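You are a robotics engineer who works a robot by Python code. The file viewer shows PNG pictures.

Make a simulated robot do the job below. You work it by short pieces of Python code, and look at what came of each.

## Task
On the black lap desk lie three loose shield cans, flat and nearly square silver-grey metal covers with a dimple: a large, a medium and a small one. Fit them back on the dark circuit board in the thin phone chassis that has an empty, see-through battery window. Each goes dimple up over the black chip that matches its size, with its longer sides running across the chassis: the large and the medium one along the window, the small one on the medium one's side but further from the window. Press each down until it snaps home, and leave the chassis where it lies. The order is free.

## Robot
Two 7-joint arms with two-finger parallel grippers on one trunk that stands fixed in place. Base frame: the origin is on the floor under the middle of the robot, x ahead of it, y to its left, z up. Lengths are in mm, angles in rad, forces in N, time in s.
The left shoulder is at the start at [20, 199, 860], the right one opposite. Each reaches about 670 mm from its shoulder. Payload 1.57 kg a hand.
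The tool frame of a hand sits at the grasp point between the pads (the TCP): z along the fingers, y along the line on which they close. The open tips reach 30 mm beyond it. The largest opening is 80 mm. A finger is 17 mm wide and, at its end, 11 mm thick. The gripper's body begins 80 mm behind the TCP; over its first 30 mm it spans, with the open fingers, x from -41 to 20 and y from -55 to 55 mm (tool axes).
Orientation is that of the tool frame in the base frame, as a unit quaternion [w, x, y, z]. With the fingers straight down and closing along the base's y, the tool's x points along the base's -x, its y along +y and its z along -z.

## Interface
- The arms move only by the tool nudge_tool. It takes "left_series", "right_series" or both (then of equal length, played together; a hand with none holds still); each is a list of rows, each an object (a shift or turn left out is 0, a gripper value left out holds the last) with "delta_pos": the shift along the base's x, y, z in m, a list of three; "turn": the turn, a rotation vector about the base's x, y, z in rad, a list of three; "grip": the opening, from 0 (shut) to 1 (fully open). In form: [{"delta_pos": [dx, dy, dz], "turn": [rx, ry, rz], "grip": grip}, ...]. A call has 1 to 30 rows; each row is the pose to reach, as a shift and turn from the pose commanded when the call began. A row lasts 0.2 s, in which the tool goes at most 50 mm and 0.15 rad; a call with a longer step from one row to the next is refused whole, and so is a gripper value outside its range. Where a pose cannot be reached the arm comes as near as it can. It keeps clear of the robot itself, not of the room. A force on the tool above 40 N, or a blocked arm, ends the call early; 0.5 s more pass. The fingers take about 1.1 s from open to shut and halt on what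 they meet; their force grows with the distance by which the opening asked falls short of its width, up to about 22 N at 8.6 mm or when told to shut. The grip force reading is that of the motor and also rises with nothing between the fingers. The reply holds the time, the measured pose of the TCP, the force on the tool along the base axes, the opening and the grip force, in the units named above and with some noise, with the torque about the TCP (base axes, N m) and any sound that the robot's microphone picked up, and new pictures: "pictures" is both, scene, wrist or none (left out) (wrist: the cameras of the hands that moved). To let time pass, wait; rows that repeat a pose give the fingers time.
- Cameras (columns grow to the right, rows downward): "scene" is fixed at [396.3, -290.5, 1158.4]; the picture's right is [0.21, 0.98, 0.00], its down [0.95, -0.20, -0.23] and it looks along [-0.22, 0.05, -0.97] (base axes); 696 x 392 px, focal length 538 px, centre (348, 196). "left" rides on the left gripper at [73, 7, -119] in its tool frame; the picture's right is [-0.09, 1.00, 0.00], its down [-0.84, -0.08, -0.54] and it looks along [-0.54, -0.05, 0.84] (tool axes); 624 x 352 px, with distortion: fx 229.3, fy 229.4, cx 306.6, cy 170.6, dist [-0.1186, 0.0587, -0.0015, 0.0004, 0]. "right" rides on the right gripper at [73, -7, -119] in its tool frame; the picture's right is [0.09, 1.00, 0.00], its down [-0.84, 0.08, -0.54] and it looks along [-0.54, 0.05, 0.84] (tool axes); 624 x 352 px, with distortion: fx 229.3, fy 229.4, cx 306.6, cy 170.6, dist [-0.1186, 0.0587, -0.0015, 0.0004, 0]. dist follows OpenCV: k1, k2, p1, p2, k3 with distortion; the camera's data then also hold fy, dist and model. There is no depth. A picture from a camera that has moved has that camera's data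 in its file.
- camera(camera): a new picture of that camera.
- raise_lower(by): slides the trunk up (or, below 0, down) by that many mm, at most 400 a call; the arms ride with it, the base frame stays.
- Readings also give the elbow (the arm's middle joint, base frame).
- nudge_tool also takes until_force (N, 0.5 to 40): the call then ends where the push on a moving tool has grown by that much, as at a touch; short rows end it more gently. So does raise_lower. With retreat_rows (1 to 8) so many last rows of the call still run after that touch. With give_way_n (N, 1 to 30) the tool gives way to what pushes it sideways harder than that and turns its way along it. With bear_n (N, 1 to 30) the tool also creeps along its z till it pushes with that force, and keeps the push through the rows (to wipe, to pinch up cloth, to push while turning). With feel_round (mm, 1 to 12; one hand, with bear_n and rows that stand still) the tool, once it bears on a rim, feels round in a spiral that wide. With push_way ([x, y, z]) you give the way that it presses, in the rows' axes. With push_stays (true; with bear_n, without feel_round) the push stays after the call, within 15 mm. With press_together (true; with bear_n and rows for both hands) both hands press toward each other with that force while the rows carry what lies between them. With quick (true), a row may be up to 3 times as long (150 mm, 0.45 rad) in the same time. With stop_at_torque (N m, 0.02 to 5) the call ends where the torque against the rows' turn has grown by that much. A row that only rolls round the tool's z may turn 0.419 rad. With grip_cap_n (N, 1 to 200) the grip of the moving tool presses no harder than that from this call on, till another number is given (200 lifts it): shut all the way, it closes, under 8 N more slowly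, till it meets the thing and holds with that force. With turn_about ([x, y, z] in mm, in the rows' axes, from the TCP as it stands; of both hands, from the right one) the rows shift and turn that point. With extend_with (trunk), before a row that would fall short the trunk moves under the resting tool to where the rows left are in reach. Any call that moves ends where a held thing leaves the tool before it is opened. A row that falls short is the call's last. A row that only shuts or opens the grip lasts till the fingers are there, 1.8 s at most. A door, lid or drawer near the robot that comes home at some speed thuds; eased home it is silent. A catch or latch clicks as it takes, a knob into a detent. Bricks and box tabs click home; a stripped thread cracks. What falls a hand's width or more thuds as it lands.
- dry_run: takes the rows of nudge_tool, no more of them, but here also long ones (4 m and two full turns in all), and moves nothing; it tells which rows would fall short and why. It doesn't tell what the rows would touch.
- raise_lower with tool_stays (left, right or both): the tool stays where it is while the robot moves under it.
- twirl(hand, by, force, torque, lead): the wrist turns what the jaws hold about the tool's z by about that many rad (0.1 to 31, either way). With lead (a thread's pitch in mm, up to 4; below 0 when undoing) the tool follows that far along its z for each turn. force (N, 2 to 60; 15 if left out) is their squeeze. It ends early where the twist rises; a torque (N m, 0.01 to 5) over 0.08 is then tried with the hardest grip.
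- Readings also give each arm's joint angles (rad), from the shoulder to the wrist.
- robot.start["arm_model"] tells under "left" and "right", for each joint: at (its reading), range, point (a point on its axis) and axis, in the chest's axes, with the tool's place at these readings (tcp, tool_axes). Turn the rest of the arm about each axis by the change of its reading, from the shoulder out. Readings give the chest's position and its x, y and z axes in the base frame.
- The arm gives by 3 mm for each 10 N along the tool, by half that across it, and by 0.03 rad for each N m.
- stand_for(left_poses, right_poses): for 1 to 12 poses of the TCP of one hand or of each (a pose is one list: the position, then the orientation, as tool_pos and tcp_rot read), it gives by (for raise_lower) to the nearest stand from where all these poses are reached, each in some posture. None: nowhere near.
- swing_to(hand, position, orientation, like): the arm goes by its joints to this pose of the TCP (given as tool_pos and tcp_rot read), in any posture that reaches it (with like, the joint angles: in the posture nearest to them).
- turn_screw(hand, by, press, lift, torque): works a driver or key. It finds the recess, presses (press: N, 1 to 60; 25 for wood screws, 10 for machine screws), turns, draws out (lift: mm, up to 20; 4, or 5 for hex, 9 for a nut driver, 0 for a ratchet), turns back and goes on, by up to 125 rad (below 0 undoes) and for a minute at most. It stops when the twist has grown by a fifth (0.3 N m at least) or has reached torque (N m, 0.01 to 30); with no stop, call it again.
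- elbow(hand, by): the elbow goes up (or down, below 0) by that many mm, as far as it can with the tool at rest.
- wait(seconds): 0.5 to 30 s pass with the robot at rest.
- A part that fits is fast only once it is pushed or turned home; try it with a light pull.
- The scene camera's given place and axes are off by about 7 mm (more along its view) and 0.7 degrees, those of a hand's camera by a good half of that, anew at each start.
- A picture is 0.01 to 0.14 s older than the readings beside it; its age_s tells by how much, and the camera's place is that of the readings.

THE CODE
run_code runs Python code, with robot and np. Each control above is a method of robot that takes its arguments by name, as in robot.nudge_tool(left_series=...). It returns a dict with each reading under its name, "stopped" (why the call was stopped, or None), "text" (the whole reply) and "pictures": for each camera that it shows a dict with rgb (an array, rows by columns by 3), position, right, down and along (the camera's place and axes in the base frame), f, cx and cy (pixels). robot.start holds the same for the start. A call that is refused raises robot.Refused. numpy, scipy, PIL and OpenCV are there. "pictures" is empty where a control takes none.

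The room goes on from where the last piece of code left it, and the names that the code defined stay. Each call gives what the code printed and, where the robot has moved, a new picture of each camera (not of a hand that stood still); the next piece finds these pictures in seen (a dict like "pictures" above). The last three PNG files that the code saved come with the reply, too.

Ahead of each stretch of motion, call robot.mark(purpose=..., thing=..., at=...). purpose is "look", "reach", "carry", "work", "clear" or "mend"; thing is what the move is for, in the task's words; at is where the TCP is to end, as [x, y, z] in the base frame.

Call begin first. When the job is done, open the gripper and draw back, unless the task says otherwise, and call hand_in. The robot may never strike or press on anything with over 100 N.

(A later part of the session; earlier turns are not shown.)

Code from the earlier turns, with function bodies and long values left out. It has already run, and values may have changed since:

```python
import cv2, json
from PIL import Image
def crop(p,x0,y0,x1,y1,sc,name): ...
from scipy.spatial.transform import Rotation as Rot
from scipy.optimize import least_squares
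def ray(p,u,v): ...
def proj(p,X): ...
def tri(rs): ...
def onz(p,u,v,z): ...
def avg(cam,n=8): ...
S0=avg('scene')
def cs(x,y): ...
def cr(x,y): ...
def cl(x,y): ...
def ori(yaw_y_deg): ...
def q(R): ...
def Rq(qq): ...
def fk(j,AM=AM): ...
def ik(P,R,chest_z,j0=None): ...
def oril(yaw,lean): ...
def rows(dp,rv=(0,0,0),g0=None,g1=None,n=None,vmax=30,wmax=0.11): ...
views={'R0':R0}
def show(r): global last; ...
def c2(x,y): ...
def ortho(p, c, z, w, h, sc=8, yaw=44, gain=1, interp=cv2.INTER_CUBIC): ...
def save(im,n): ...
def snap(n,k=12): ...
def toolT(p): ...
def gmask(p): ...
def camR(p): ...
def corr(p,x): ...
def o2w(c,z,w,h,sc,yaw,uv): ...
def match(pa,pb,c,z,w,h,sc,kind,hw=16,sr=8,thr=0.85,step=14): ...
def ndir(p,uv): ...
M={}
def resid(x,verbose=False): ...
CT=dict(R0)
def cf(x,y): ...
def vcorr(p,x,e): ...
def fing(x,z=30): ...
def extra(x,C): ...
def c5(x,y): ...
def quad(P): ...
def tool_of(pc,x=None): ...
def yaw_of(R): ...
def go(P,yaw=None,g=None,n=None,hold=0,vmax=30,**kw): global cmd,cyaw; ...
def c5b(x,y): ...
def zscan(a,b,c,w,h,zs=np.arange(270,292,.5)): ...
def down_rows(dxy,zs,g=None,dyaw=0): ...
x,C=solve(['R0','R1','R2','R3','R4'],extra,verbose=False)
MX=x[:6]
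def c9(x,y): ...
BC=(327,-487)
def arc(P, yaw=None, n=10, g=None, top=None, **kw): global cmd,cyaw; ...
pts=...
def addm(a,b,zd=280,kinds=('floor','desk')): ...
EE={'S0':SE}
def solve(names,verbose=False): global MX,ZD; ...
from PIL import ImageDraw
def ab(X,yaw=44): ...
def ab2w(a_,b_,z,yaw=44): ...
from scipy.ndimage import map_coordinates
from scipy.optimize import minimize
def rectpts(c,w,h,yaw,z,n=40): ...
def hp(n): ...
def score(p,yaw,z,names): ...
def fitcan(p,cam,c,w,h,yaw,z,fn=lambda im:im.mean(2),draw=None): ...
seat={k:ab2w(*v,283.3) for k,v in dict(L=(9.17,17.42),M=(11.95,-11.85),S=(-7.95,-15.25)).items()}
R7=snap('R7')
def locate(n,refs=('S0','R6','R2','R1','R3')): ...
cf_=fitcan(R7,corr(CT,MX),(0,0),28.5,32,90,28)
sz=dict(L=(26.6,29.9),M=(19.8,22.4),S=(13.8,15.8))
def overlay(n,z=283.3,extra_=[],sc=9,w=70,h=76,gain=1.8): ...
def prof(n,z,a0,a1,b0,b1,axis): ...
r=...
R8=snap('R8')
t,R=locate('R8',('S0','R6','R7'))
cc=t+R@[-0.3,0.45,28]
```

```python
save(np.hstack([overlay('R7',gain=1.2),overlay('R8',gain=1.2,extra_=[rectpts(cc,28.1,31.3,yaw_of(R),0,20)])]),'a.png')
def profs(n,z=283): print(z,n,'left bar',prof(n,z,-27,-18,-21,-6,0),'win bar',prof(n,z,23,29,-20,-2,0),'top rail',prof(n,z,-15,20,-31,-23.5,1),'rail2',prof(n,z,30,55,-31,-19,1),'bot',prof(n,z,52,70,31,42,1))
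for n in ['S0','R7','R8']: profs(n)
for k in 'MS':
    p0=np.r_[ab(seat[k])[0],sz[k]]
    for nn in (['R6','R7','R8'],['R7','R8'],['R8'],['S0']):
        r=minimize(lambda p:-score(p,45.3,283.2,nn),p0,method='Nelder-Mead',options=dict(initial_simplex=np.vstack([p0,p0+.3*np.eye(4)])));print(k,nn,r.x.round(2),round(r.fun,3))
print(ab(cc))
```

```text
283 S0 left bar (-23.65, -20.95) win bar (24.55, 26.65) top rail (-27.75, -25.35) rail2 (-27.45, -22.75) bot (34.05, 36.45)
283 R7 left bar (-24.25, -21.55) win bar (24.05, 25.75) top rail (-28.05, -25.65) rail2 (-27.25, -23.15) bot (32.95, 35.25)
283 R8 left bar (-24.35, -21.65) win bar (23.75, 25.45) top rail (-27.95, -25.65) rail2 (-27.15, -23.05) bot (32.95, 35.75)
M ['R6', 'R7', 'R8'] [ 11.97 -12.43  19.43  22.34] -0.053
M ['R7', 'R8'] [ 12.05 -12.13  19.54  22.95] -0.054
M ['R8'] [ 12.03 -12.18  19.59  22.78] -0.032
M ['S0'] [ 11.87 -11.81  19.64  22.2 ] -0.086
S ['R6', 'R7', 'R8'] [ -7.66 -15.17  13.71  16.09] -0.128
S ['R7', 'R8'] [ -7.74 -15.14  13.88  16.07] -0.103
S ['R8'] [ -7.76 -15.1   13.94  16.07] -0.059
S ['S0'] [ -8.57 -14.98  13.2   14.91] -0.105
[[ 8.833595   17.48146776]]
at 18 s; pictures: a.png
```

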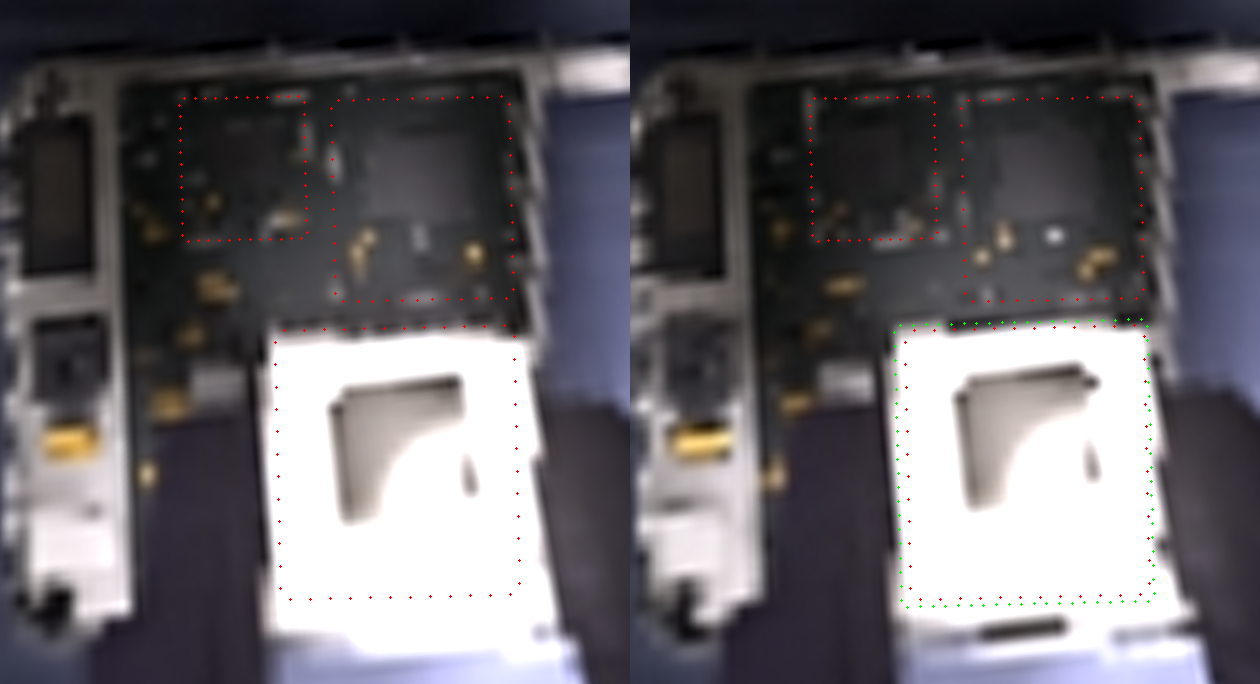

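```python
robot.mark(purpose='work',thing='large shield can',at=[345.3,-493.3,314])
r=robot.nudge_tool(right_series=[{'grip':32.5/80},{'delta_pos':[0,0,0.002]},{'delta_pos':[0,0,0.007]}]);show(r)
R9=snap('R9');t,R=locate('R9',('S0','R7','R8'))
for z in (284.5,285.2): 
    f_=fitcan(R9,C['R9'],seat['L'][:2],28.5,31.5,45.3,z);print(z,f_.round(2),ab(f_[None,:2]))
crop(R9,240,70,390,190,8,'a.png')
```

```text
t 19.8 pos [344.8, -494.5, 319.7] yaw 45.33 z-axis [ 0.0003 -0.0045 -1.    ] F [-0.1, 0.6, -0.2] T [-0.03, 0.01, -0.01] open 32.5 gf 0.1 stop None
  joints [0.862, 0.911, -0.45, 0.712, 0.915, -1.567, 0.342] chest [-0.1, -0.2, 629.4] {"right joints allow a turn about the tool's z of": [2.793, -3.316]}
R9 132 res [0.08 0.03] tool [ 345.06 -493.6   319.66] 45.43 [ 0.0019 -0.0046 -1.    ] [-0.1551 -0.832  -0.7592 -0.0009  0.0003  0.0006]
284.5 [ 345.88 -493.91   28.58   32.12   45.43] [[ 8.78746184 18.08544848]]
285.2 [ 345.59 -493.71   28.45   31.98   45.38] [[ 8.71185895 17.73655265]]
at 20 s; pictures: scene, right, a.png
```

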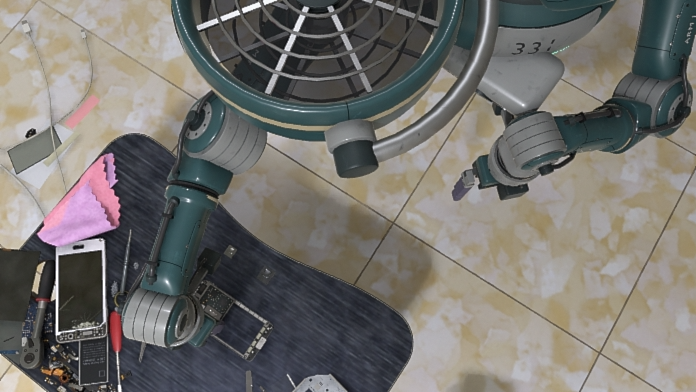

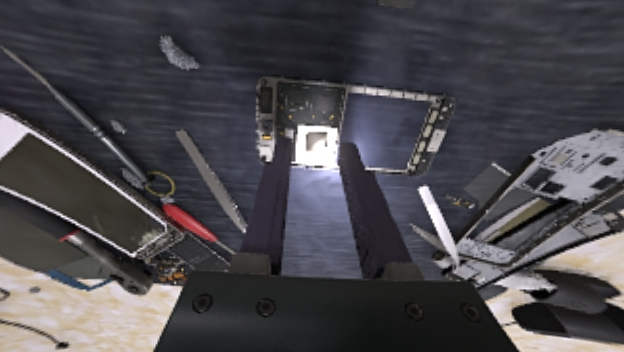

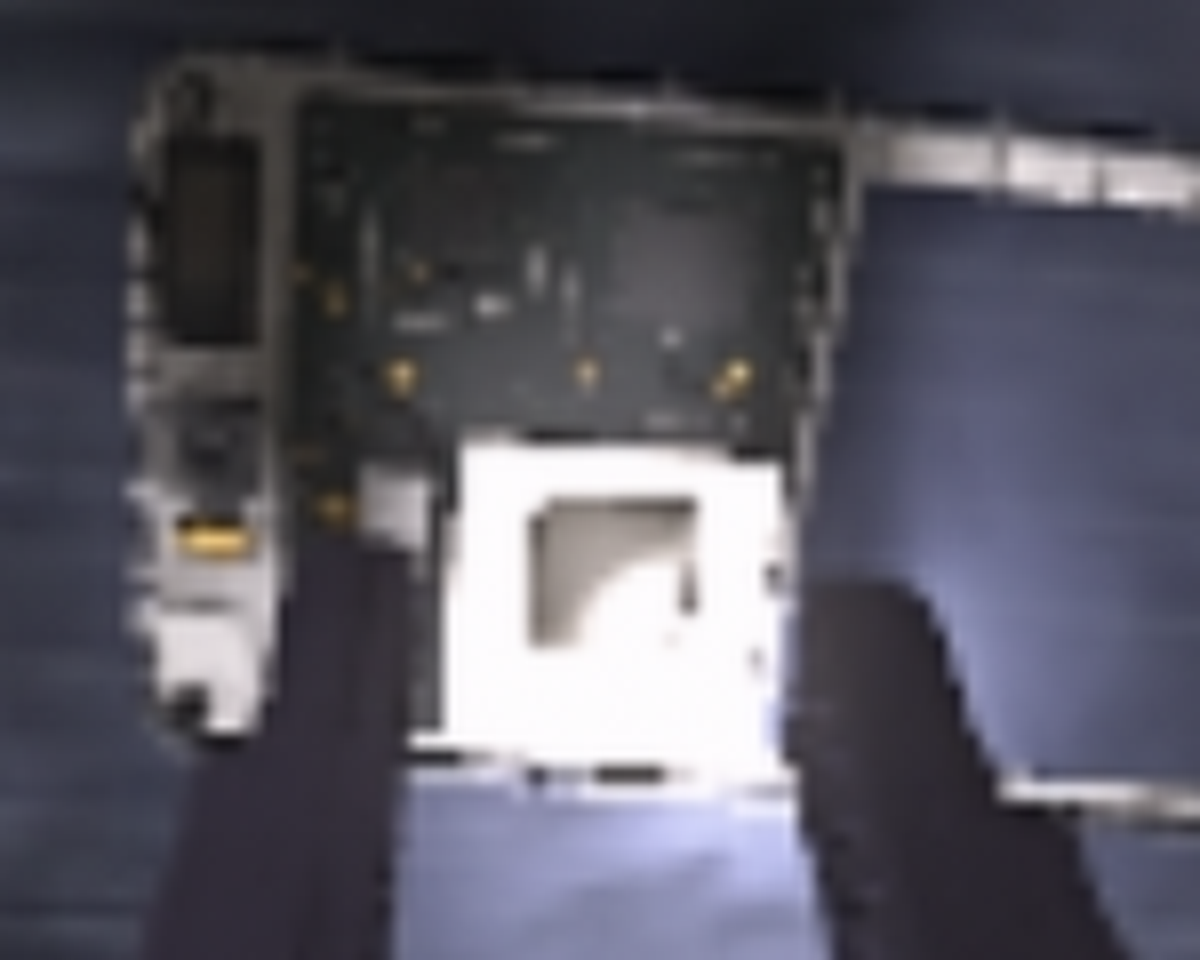

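```python
def press(F,z0=3,zmax=12,dxy=(0,0)):
    zs=list(np.linspace(0.3,z0,4))+list(np.arange(z0+.6,zmax,0.6))
    r=robot.nudge_tool(right_series=down_rows(dxy,zs,g=0),until_force=F);show(r);return r
r=press(15,z0=2.5,zmax=13)
R10=snap('R10');t,R=locate('R10',('S0','R9','R8'))
crop(R10,240,70,390,190,8,'a.png')
```

```text
t 26.1 pos [344.6, -493.9, 313.9] yaw 45.33 z-axis [-0.0037  0.0015 -1.    ] F [0.1, 0.1, 1.0] T [-0.02, 0.02, 0.03] open 0.0 gf 17.6 stop stopped in row 21 (right hand): the force on the tool changed by as much as was asked; the commanded pose now lies on the row's line, as far along as the tool got
  joints [0.866, 0.897, -0.45, 0.677, 0.909, -1.548, 0.325] chest [-0.1, -0.3, 629.2] {"right joints allow a turn about the tool's z of": [2.793, -3.316], 'heard': 'snap', 'stopped in row 21 (right hand)': "the force on the tool changed by as much as was asked; the commanded pose now lies on the row's line, as far along as the tool got"}
code8:12: RuntimeWarning: overflow encountered in cast
  uv=proj(p,X.reshape(-1,3)).reshape(*U.shape,2).astype(np.float32)
R10 122 res [0.08 0.03] tool [ 344.43 -493.56  313.49] 45.42 [-0.0003  0.0001 -1.    ] [ 0.4819  0.1562 -1.2812 -0.0008  0.0001  0.0012]
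at 26 s; pictures: scene, right, a.png
```

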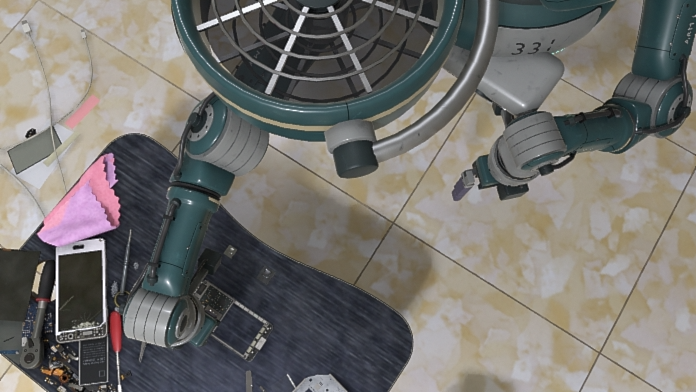

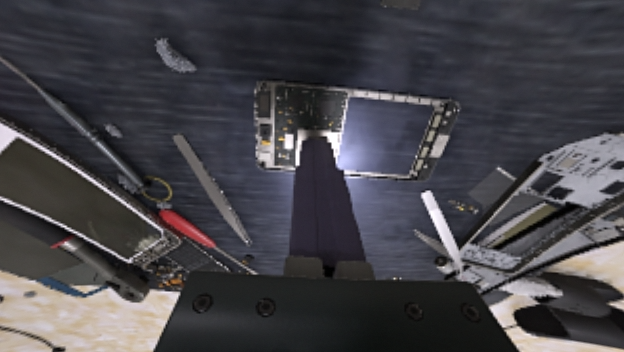

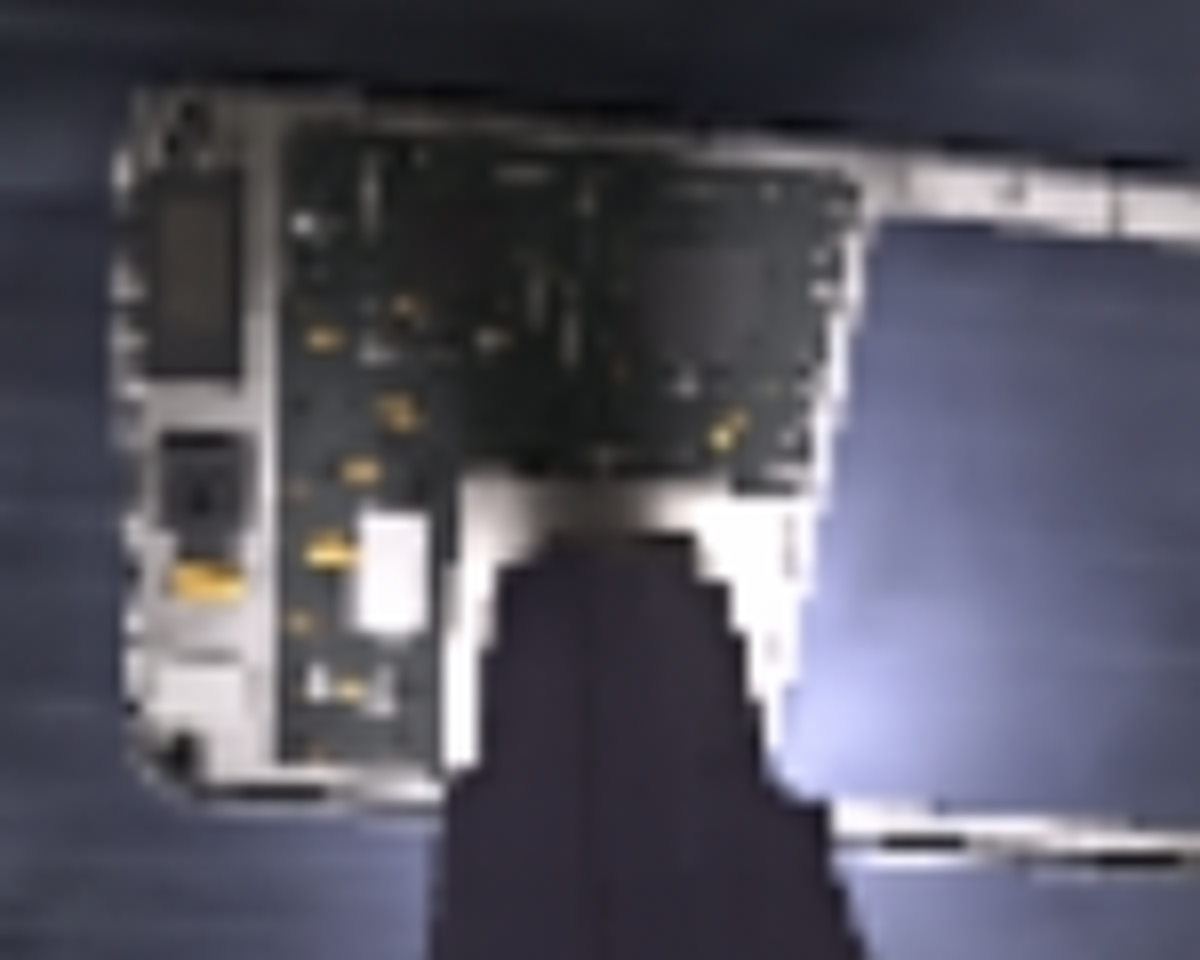

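```python
chroma=lambda im:(im[...,0]+im[...,1])/2-0.6*im[...,2]
can={}
for k,c,w,h in [('M',pts[1][:2],21,24),('S',pts[2][:2],15.5,17)]:
    fs=[]
    for n in ['S0','R1','R2','R3','R4','R5']:
        f_=fitcan(views[n],C[n],c,w,h,44.5,281.4,fn=chroma);print(k,n,f_.round(2));fs.append(f_)
    can[k]=np.median(fs,0);print(can[k].round(2))
for k in 'MS':
    p0=np.r_[ab(seat[k])[0],sz[k]]
    for z in (282.7,283.2):
      for nn in (['R6','R7','R8','R9','R10'],['R1','R2','R3','R4','R5'],['S0']):
        r=minimize(lambda p:-score(p,45.3,z,nn),p0,method='Nelder-Mead',options=dict(initial_simplex=np.vstack([p0,p0+.3*np.eye(4)])));print(k,z,nn,r.x.round(2),round(r.fun,3))
ims=np.array([ortho(C[n],ab2w(0,-10,0),283,60,44,18) for n in ['R7','R8','R9','R10']])
ims=np.array([i/cv2.GaussianBlur(i,(0,0),40)*70 for i in ims])
im=Image.fromarray(np.clip((ims.max(0)-50)*3,0,255).astype(np.uint8));dr=ImageDraw.Draw(im)
for k in 'MS':
    for a_,b_ in ab(rectpts(seat[k],*sz[k],45.3,0,12)):
        x_,y_=(a_+30)*18,(b_+32)*18;dr.ellipse([x_-2,y_-2,x_+2,y_+2],fill='red')
im.save('a.png')
```

```text
M S0 [ 298.55 -397.07   21.16   20.68   43.99]
M R1 [ 297.35 -395.72   20.79   22.93   48.3 ]
M R2 [ 297.65 -395.69   20.77   23.67   43.02]
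M R3 [ 297.44 -395.56   21.11   23.88   45.57]
M R4 [ 297.54 -395.71   21.17   23.66   45.86]
M R5 [ 297.43 -395.63   21.13   23.84   45.4 ]
[ 297.49 -395.7    21.12   23.66   45.49]
S S0 [ 248.42 -445.94   14.83   15.78   42.76]
S R1 [ 248.34 -445.49   14.68   17.12   46.29]
S R2 [ 248.61 -445.24   15.31   17.4    47.63]
S R3 [ 248.12 -445.23   14.57   17.04   44.06]
S R4 [ 248.1  -445.13   14.73   17.     43.68]
S R5 [ 248.25 -445.15   14.82   16.72   45.07]
[ 248.3  -445.23   14.77   17.02   44.57]
M 282.7 ['R6', 'R7', 'R8', 'R9', 'R10'] [ 11.89 -12.19  19.52  22.4 ] -0.092
M 282.7 ['R1', 'R2', 'R3', 'R4', 'R5'] [ 11.63 -11.54  19.74  22.61] -0.167
M 282.7 ['S0'] [ 11.77 -11.76  19.66  22.22] -0.086
M 283.2 ['R6', 'R7', 'R8', 'R9', 'R10'] [ 11.83 -12.32  19.47  22.35] -0.092
M 283.2 ['R1', 'R2', 'R3', 'R4', 'R5'] [ 11.91 -12.03  19.64  22.58] -0.169
M 283.2 ['S0'] [ 11.87 -11.81  19.64  22.2 ] -0.086
S 282.7 ['R6', 'R7', 'R8', 'R9', 'R10'] [ -7.95 -14.91  13.86  16.14] -0.216
S 282.7 ['R1', 'R2', 'R3', 'R4', 'R5'] [ -8.21 -14.83  13.12  15.92] -0.244
S 282.7 ['S0'] [ -8.68 -14.93  13.23  14.89] -0.105
S 283.2 ['R6', 'R7', 'R8', 'R9', 'R10'] [ -7.94 -15.06  13.82  16.08] -0.217
S 283.2 ['R1', 'R2', 'R3', 'R4', 'R5'] [ -7.91 -15.36  13.09  15.95] -0.244
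S 283.2 ['S0'] [ -8.57 -14.98  13.2   14.91] -0.105
at 26 s; pictures: a.png
```

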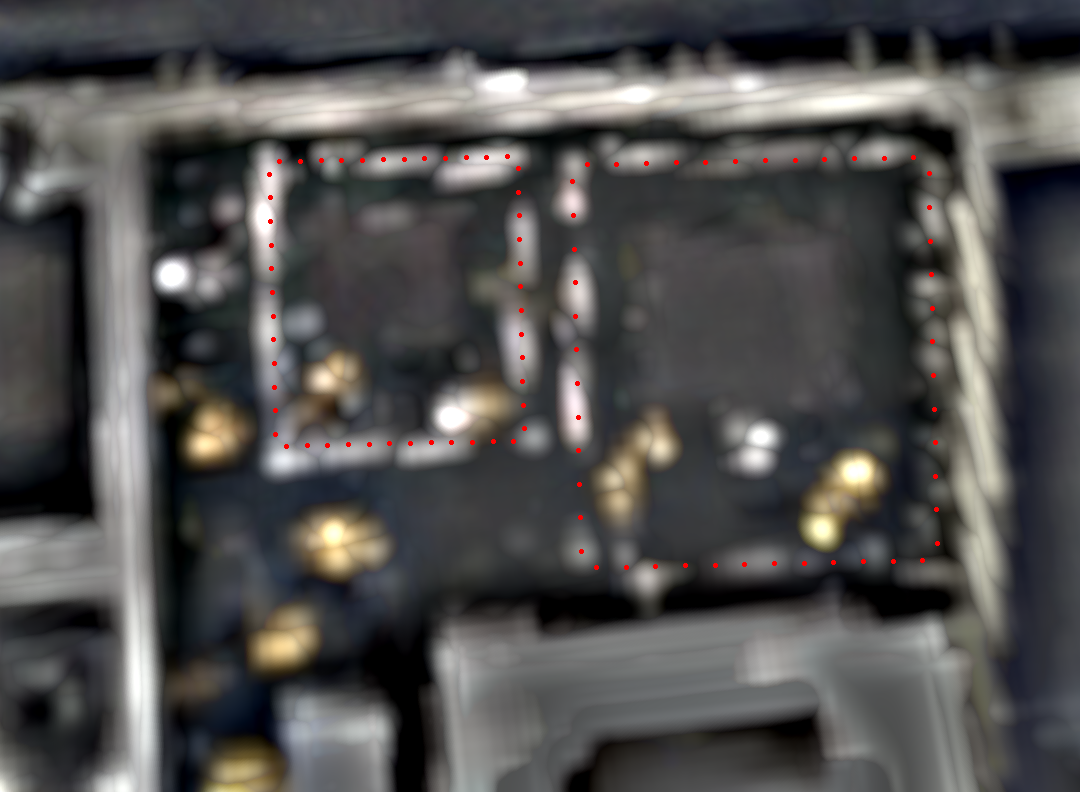

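```python
import warnings;warnings.filterwarnings('ignore')
seat['M']=ab2w(11.85,-12.0,283);seat['S']=ab2w(-7.97,-14.95,283)
cmd=t.copy();cyaw=yaw_of(R)
robot.mark(purpose='reach',thing='medium shield can',at=[297.5,-395.7,310])
r=arc([297.5,-395.7,316],45.5,n=9,g=29,top=350)
R11=snap('R11');t,R=locate('R11',('S0','R2','R3','R5'))
f_=fitcan(R11,C['R11'],can['M'][:2],21.2,24,45.5,281.5);print(f_.round(2),'tip',(t+R[:,2]*29).round(2))
crop(R11,220,100,400,260,6,'a.png')
```

```text
t 28.3 pos [297.1, -396.4, 315.9] yaw 45.33 z-axis [-0.0037  0.0015 -1.    ] F [-1.3, 0.1, 0.0] T [-0.04, -0.02, -0.02] open 29.0 gf 0.2 stop None
  joints [0.264, 1.086, -0.246, 1.618, 1.107, -1.637, 0.935] chest [-0.2, -0.0, 629.4] {"right joints allow a turn about the tool's z of": [2.269, -4.014]}
R11 198 res [0.11 0.04] tool [ 296.69 -395.93  315.98] 45.41 [-0.0001 -0.0003 -1.    ] [-0.6806  0.0471  0.2765 -0.0015 -0.0004  0.0002]
[ 297.42 -395.75   21.99   24.6    45.27] tip [ 296.68 -395.94  286.98]
at 28 s; pictures: scene, right, a.png
```

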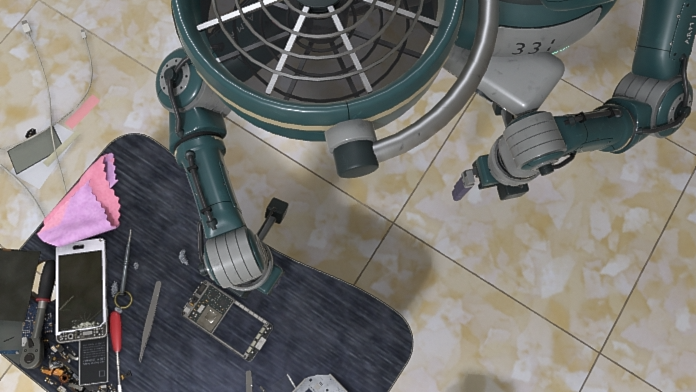

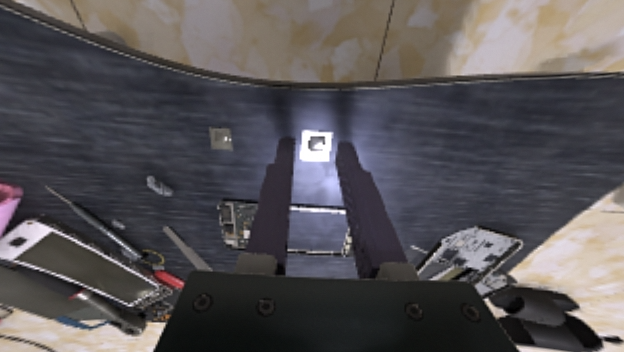

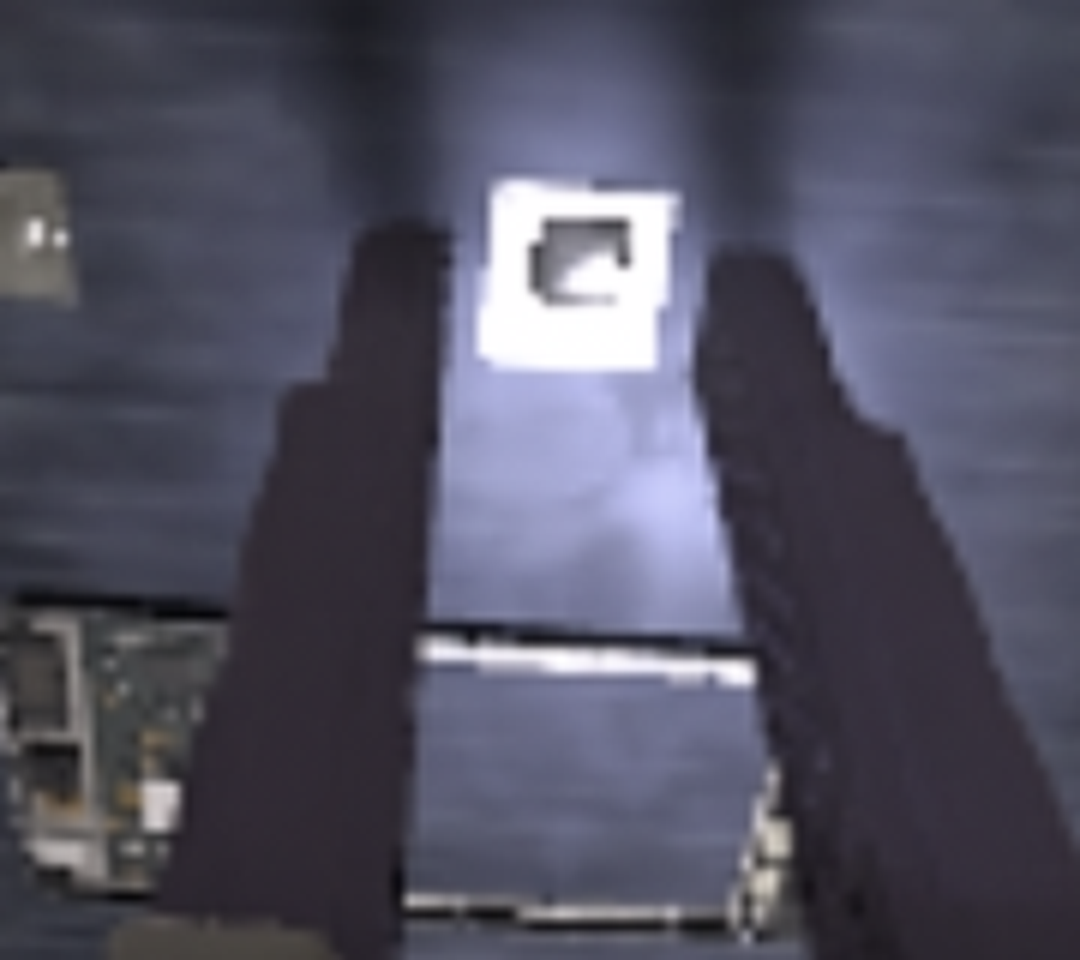

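```python
S1=avg('scene')
r=robot.nudge_tool(right_series=down_rows((0.4,0),[1.5,3,4,4.8,5.5,6.2,6.9,7.6,8.3,9,9.7,10.4]),until_force=2);show(r)
R12=snap('R12');t,R=locate('R12',('S0','R11','R3'))
if r['stopped'] and t[2]<310.2:
    r=robot.nudge_tool(right_series=[{'grip':0.0}],grip_cap_n=10);show(r)
    R13=snap('R13');t,R=locate('R13',('S0','R11','R12'))
    print(fitcan(R13,corr(CT,MX),(0,0),21.5,24,90,28.2).round(2))
    crop(R13,250,110,380,200,9,'a.png')
crop(np.hstack([S0['rgb'][270:370,175:280],S1['rgb'][270:370,175:280]]),0,0,210,100,7,'b.png')
```

```text
t 30.6 pos [298.2, -395.2, 310.6] yaw 45.33 z-axis [-0.0018  0.0008 -1.    ] F [-0.9, 0.1, 0.4] T [0.01, -0.04, -0.01] open 29.0 gf 0.0 stop stopped in row 9 (right hand): the force on the tool changed by as much as was asked; the commanded pose now lies on the row's line, as far along as the tool got
  joints [0.262, 1.073, -0.255, 1.604, 1.094, -1.623, 0.929] chest [-0.1, -0.1, 629.4] {"right joints allow a turn about the tool's z of": [2.443, -4.014], 'stopped in row 9 (right hand)': "the force on the tool changed by as much as was asked; the commanded pose now lies on the row's line, as far along as the tool got"}
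R12 212 res [0.1  0.04] tool [ 297.49 -395.75  309.74] 45.43 [ 0.0004  0.0007 -1.    ] [-0.0466 -0.403  -0.8582 -0.0004 -0.0004  0.0009]
t 31.8 pos [298.2, -395.3, 310.7] yaw 45.33 z-axis [-0.0018  0.0008 -1.    ] F [0.5, 0.2, -0.5] T [0.02, 0.01, 0.04] open 20.6 gf 8.5 stop None
  joints [0.262, 1.073, -0.255, 1.604, 1.094, -1.623, 0.929] chest [-0.1, -0.1, 629.4] {'left_mean force': [-0.01, -0.15, -0.08], 'right_mean force': [0.08, 0.11, -0.15], "right joints allow a turn about the tool's z of": [2.443, -4.014]}
R13 295 res [0.06 0.02] tool [ 297.52 -395.81  309.76] 45.42 [ 0.0004  0.0006 -1.    ] [-0.0077 -0.4454 -0.8279 -0.0004 -0.0002  0.0007]
[ 0.08  0.46 21.86 24.48 90.38]
at 32 s; pictures: scene, right, a.png, b.png
```

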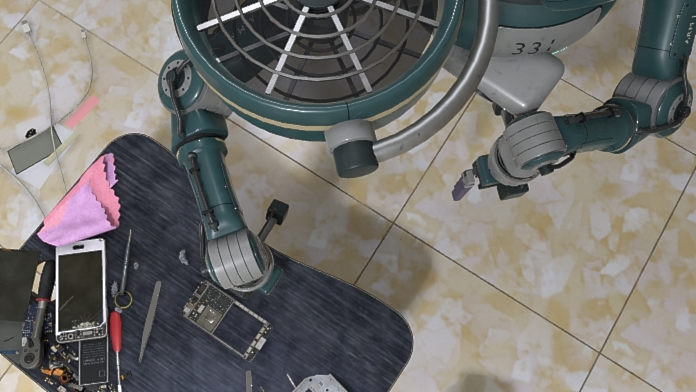

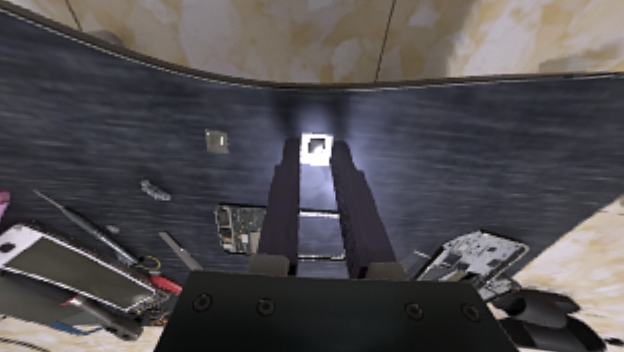

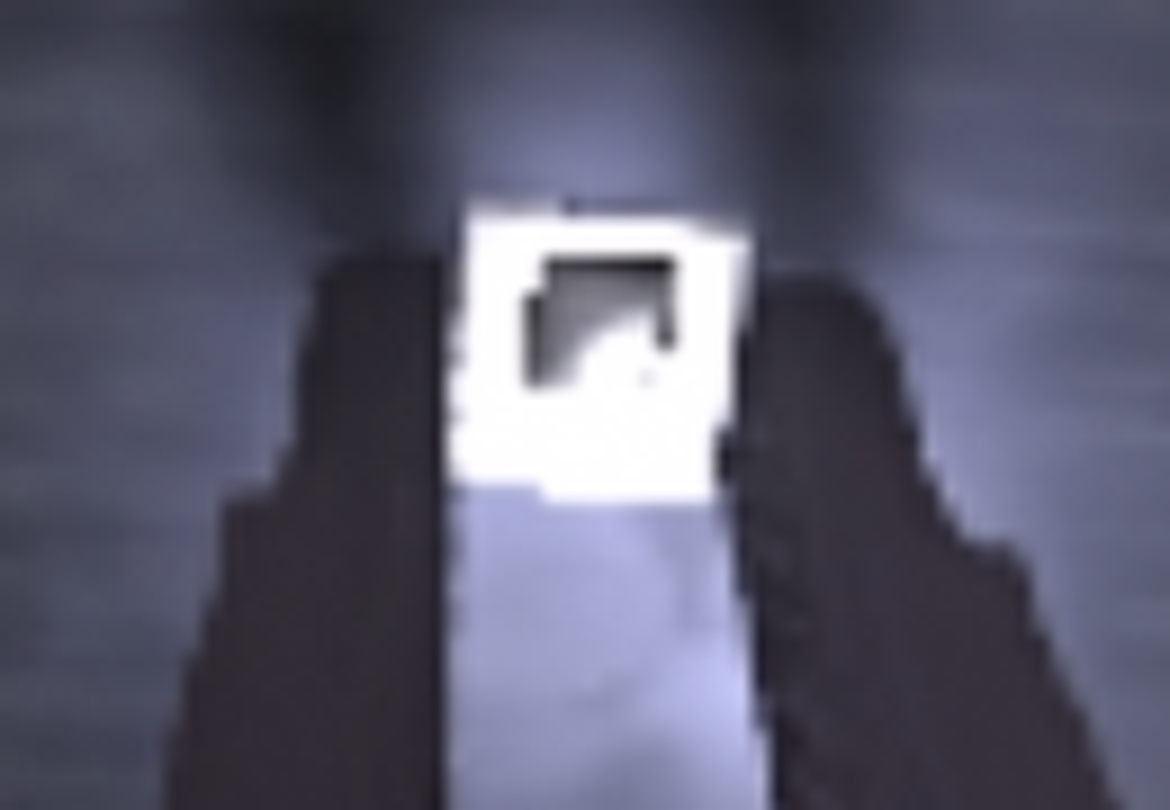

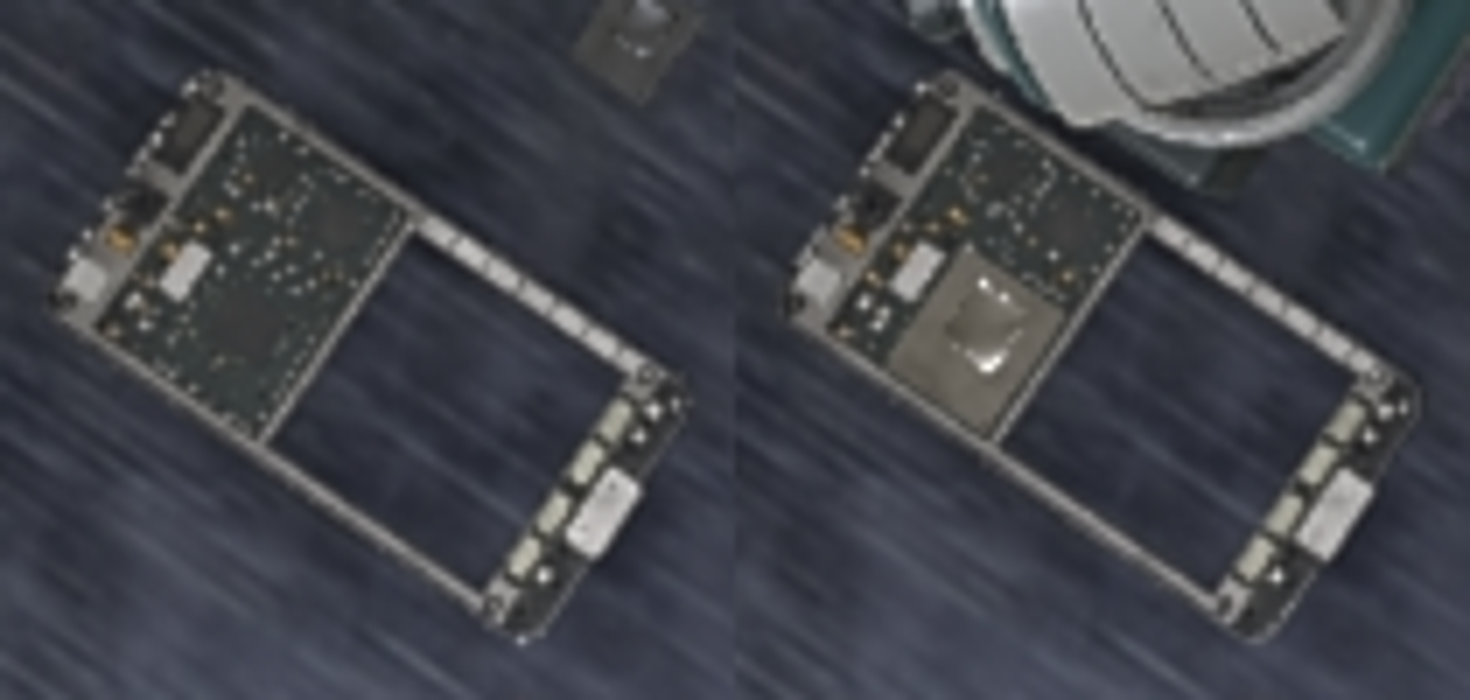

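```python
def addscene(n,p):
    views[n]=p;C[n]=vcorr(p,np.zeros(6),EE['S0'])
addscene('S1',S1)
A_,B_=np.meshgrid(np.arange(-38,105,.7),np.arange(-30,39,.7))
def chassis_shift(n0,n1,sel,z=283,sig=.8):
    X=np.array([ab2w(a_,b_,z,45.3) for a_,b_ in zip(A_[sel],B_[sel])])
    G=[]
    for n in (n0,n1):
        g=np.log(views[n]['rgbf'].mean(2)+40).astype(np.float32);G.append(cv2.GaussianBlur(g,(0,0),sig)-cv2.GaussianBlur(g,(0,0),3))
    v0=map_coordinates(G[0].astype(float),proj(C[n0],X).T[::-1],order=3)
    def f(p):
        Y=(X-[*BC,0])@Rot.from_euler('z',p[2],degrees=True).as_matrix().T+[BC[0]+p[0],BC[1]+p[1],0]
        return map_coordinates(G[1].astype(float),proj(C[n1],Y).T[::-1],order=3)-v0
    return least_squares(f,np.zeros(3),loss='soft_l1',f_scale=.03).x
frame=((A_<-20)|((A_>24)&(A_<28))|(A_>84)|(B_<-24)|((B_>33)&(A_>26))|((A_<-7)&(B_>5)))
sh=chassis_shift('S0','S1',frame);print(sh)
print('desk',chassis_shift('S0','S1',(A_>35)&(A_<75)&(abs(B_-5)<20),280))
top=((A_<-20)|((A_>24)&(A_<28)&(B_<0))|(A_>84)|(B_<-22)|((B_>33)&(A_>55)))
for n in ['R8','R9','R10']: print(n,chassis_shift('R7',n,top))
for k in 'MS':
    p0=np.r_[ab(seat[k])[0]]
    for nn in (['S0'],['S1'],['R7'],['R8','R9'],['R10']):
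        r=minimize(lambda p:-score(np.r_[p,sz[k]],45.3,283,nn),p0,method='Nelder-Mead',options=dict(initial_simplex=np.vstack([p0,p0+.3*np.eye(2)])));print(k,nn,r.x.round(2),round(r.fun,3))
f_=fitcan(S1,C['S1'],seat['L'][:2],28,31,45.3,283.6);print(f_,ab(f_[None,:2]))
save(np.hstack([overlay('S0',283),overlay('S1',283)]),'a.png')
```

```text
[ 0.08802022 -0.83404686  0.01322452]
desk [-0.02935637 -0.03283856 -0.00742629]
R8 [-0.07077184 -0.13604918 -0.03753279]
R9 [-0.10898132 -0.23670787 -0.0121258 ]
R10 [ 0.11739832 -0.76712683 -0.02525152]
M ['S0'] [ 11.82 -11.81] -0.084
M ['S1'] [ 11.45 -11.32] -0.022
M ['R7'] [ 12.03 -12.36] -0.022
M ['R8', 'R9'] [ 11.97 -12.29] -0.055
M ['R10'] [ 11.74 -11.7 ] -0.026
S ['S0'] [ -8.39 -15.11] -0.088
S ['S1'] [ -8.53 -14.61] -0.052
S ['R7'] [ -7.62 -15.18] -0.042
S ['R8', 'R9'] [ -7.91 -15.08] -0.104
S ['R10'] [ -8.19 -14.61] -0.067
[ 345.05243005 -493.47044598   27.09760277   29.62554672   44.29973381] [[ 8.49108197 17.19472096]]
at 32 s; pictures: a.png
```

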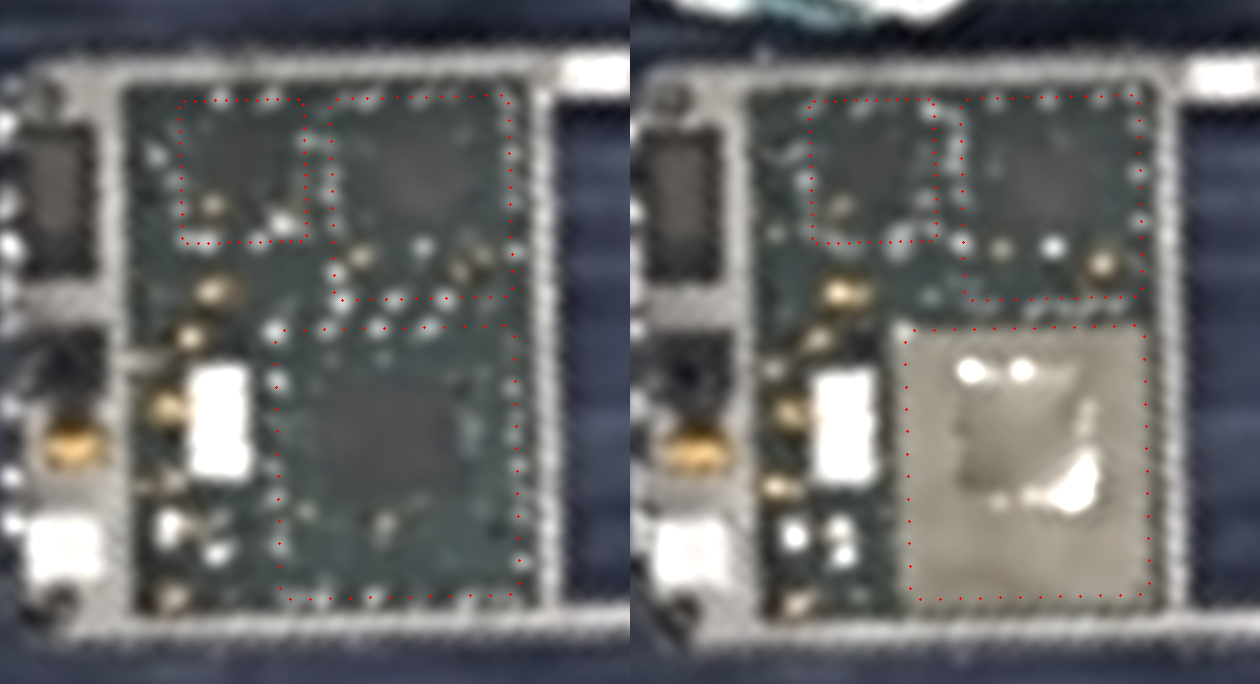

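```python
seat['L']=seat['L']+[0.1,-0.8,0];seat['M']=ab2w(11.55,-11.6,283);seat['S']=ab2w(-8.3,-14.55,283);print(seat)
cmd=t.copy();cyaw=yaw_of(R)
P=seat['M']-[0.27,0.38,0]
robot.mark(purpose='carry',thing='medium shield can',at=[P[0],P[1],313])
r=arc([P[0],P[1],317.5],45.3,n=9,top=345)
R14=snap('R14');t,R=locate('R14',('S0','R6','R9','R10'))
f_=fitcan(R14,corr(CT,MX),(0,0),21.5,24,90,28.2);print(f_.round(2))
cc=t+R@[0.08,0.46,28.2];print(cc,seat['M']-cc)
top2=((A_<-20)|(A_>84)|(B_<-25)|((B_<-22)&(A_>30))|((B_>33)&(A_>60)))
print(chassis_shift('R10','R14',top2),chassis_shift('R7','R14',top2))
crop(R14,240,90,390,210,8,'a.png')
```

```text
{'L': array([ 345.79729478, -493.96088206,  283.3       ]), 'M': array([ 327.2503376 , -470.63235414,  283.        ]), 'S': array([ 310.92220037, -482.29927038,  283.        ])}
t 33.9 pos [327.8, -466.6, 327.1] yaw 45.33 z-axis [ 0.0008  0.0018 -1.    ] F [-0.4, 0.1, -0.2] T [0.03, 0.0, 0.01] open 0.0 gf 0.1 stop stopped in row 8 (right hand): the held thing left the tool; the commanded pose is now the measured one
  joints [0.592, 1.019, -0.339, 1.122, 1.026, -1.646, 0.564] chest [0.0, 0.1, 629.4] {"right joints allow a turn about the tool's z of": [3.316, -3.491], 'stopped in row 8 (right hand)': 'the held thing left the tool; the commanded pose is now the measured one'}
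t: 33.9
left_tool_pos: [239.2, -26.3, 339.8]
left_tcp_rot: [0.0, 0.001, 1.0, 0.0]
left_ft_force: [-0.3, -0.3, 0.2]
left_torque: [-0.02, 0.0, 0.01]
left_opening: 79.9
left_grasp_force: 0.2
left_joint angles: [0.808, 0.01, -1.176, 1.815, 0.838, -2.016, 1.471]
left_elbow: [198.4, 176.5, 474.5]
right_tool_pos: [327.8, -466.6, 327.1]
right_tcp_rot: [0.0, 0.38, 0.925, 0.001]
right_ft_force: [-0.4, 0.1, -0.2]
right_torque: [0.03, 0.0, 0.01]
right_opening: 0.0
right_grasp_force: 0.1
right_joint angles: [0.592, 1.019, -0.339, 1.122, 1.026, -1.646, 0.564]
right_elbow: [115.8, -398.7, 530.0]
right joints allow a turn about the tool's z of: [3.316, -3.491]
trunk travel left (down, up): [-5.0, 1235.0]
chest position: [0.0, 0.1, 629.4]
chest axes: [[1.0, 0.0, 0.0], [0.0, 1.0, 0.0001], [0.0, -0.0001, 1.0]]
stopped in row 8 (right hand): the held thing left the tool; the commanded pose is now the measured one
R14 191 res [0.14 0.03] tool [ 326.35 -465.99  326.13] 45.43 [-0.0004 -0.0019 -1.    ] [-0.5996  0.6449 -1.2297 -0.0011  0.0006  0.0009]
[-0.5   0.12 17.2  24.9  91.32]
[ 326.60470059 -465.66252171  297.92750082] [  0.645637    -4.96983243 -14.92750082]
[-0.09604443  0.08726353 -0.09459238] [ 0.01843234 -0.7509013  -0.05291137]
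at 34 s; pictures: scene, right, a.png
```

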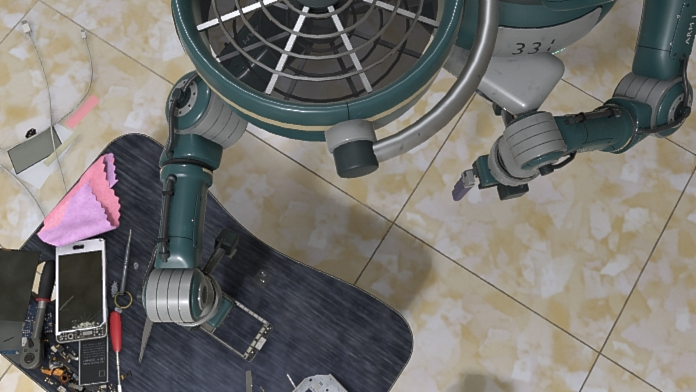

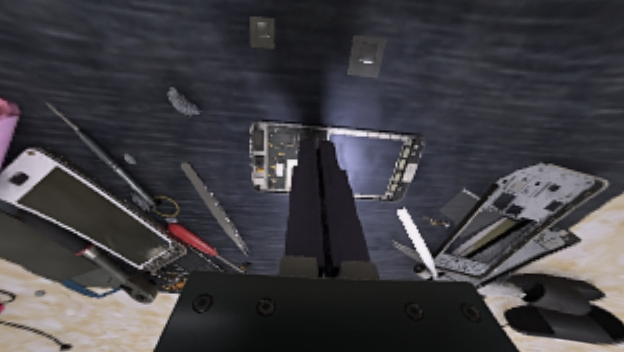

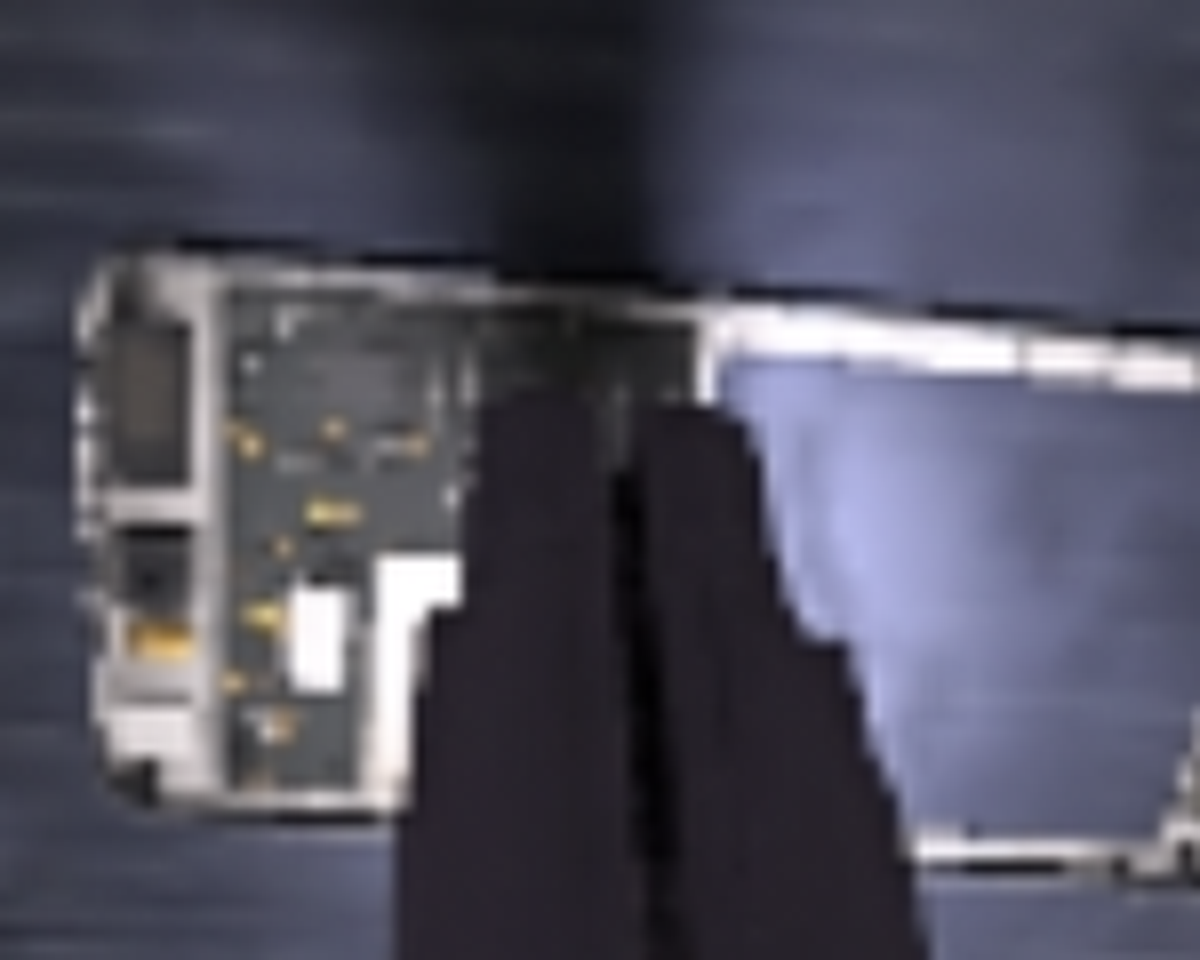

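```python
S2=avg('scene');addscene('S2',S2)
c=onz(C['R14'],367,56,281.5)
f_=fitcan(R14,C['R14'],c[:2],21.2,24,45.5,281.5,fn=chroma);print(f_.round(2));canM=f_
print(fitcan(R14,C['R14'],can['S'][:2],15,17,45,281.5,fn=chroma).round(2))
for n in ['R11','R12','R13']:print(fitcan(views[n],C[n],can['S'][:2],15,17,45,281.5,fn=chroma).round(2))
save(np.vstack([np.hstack([ortho(C[n],(275,-421),281.5,110,60,6)*1.7 for n in nn]) for nn in [['R14','R3'],['S2','S0']]]),'a.png')
crop(np.hstack([views[n]['rgb'][120:180,280:352] for n in ['R12','R13']]),0,0,144,60,10,'b.png')
```

```text
[ 301.01 -403.22   21.12   23.98   45.59]
[ 248.27 -445.43   14.99   16.98   45.29]
[ 248.1  -445.05   15.43   16.78   47.32]
[ 248.05 -445.18   15.19   17.02   43.68]
[ 248.11 -445.18   15.1    17.15   43.1 ]
at 34 s; pictures: a.png, b.png
```

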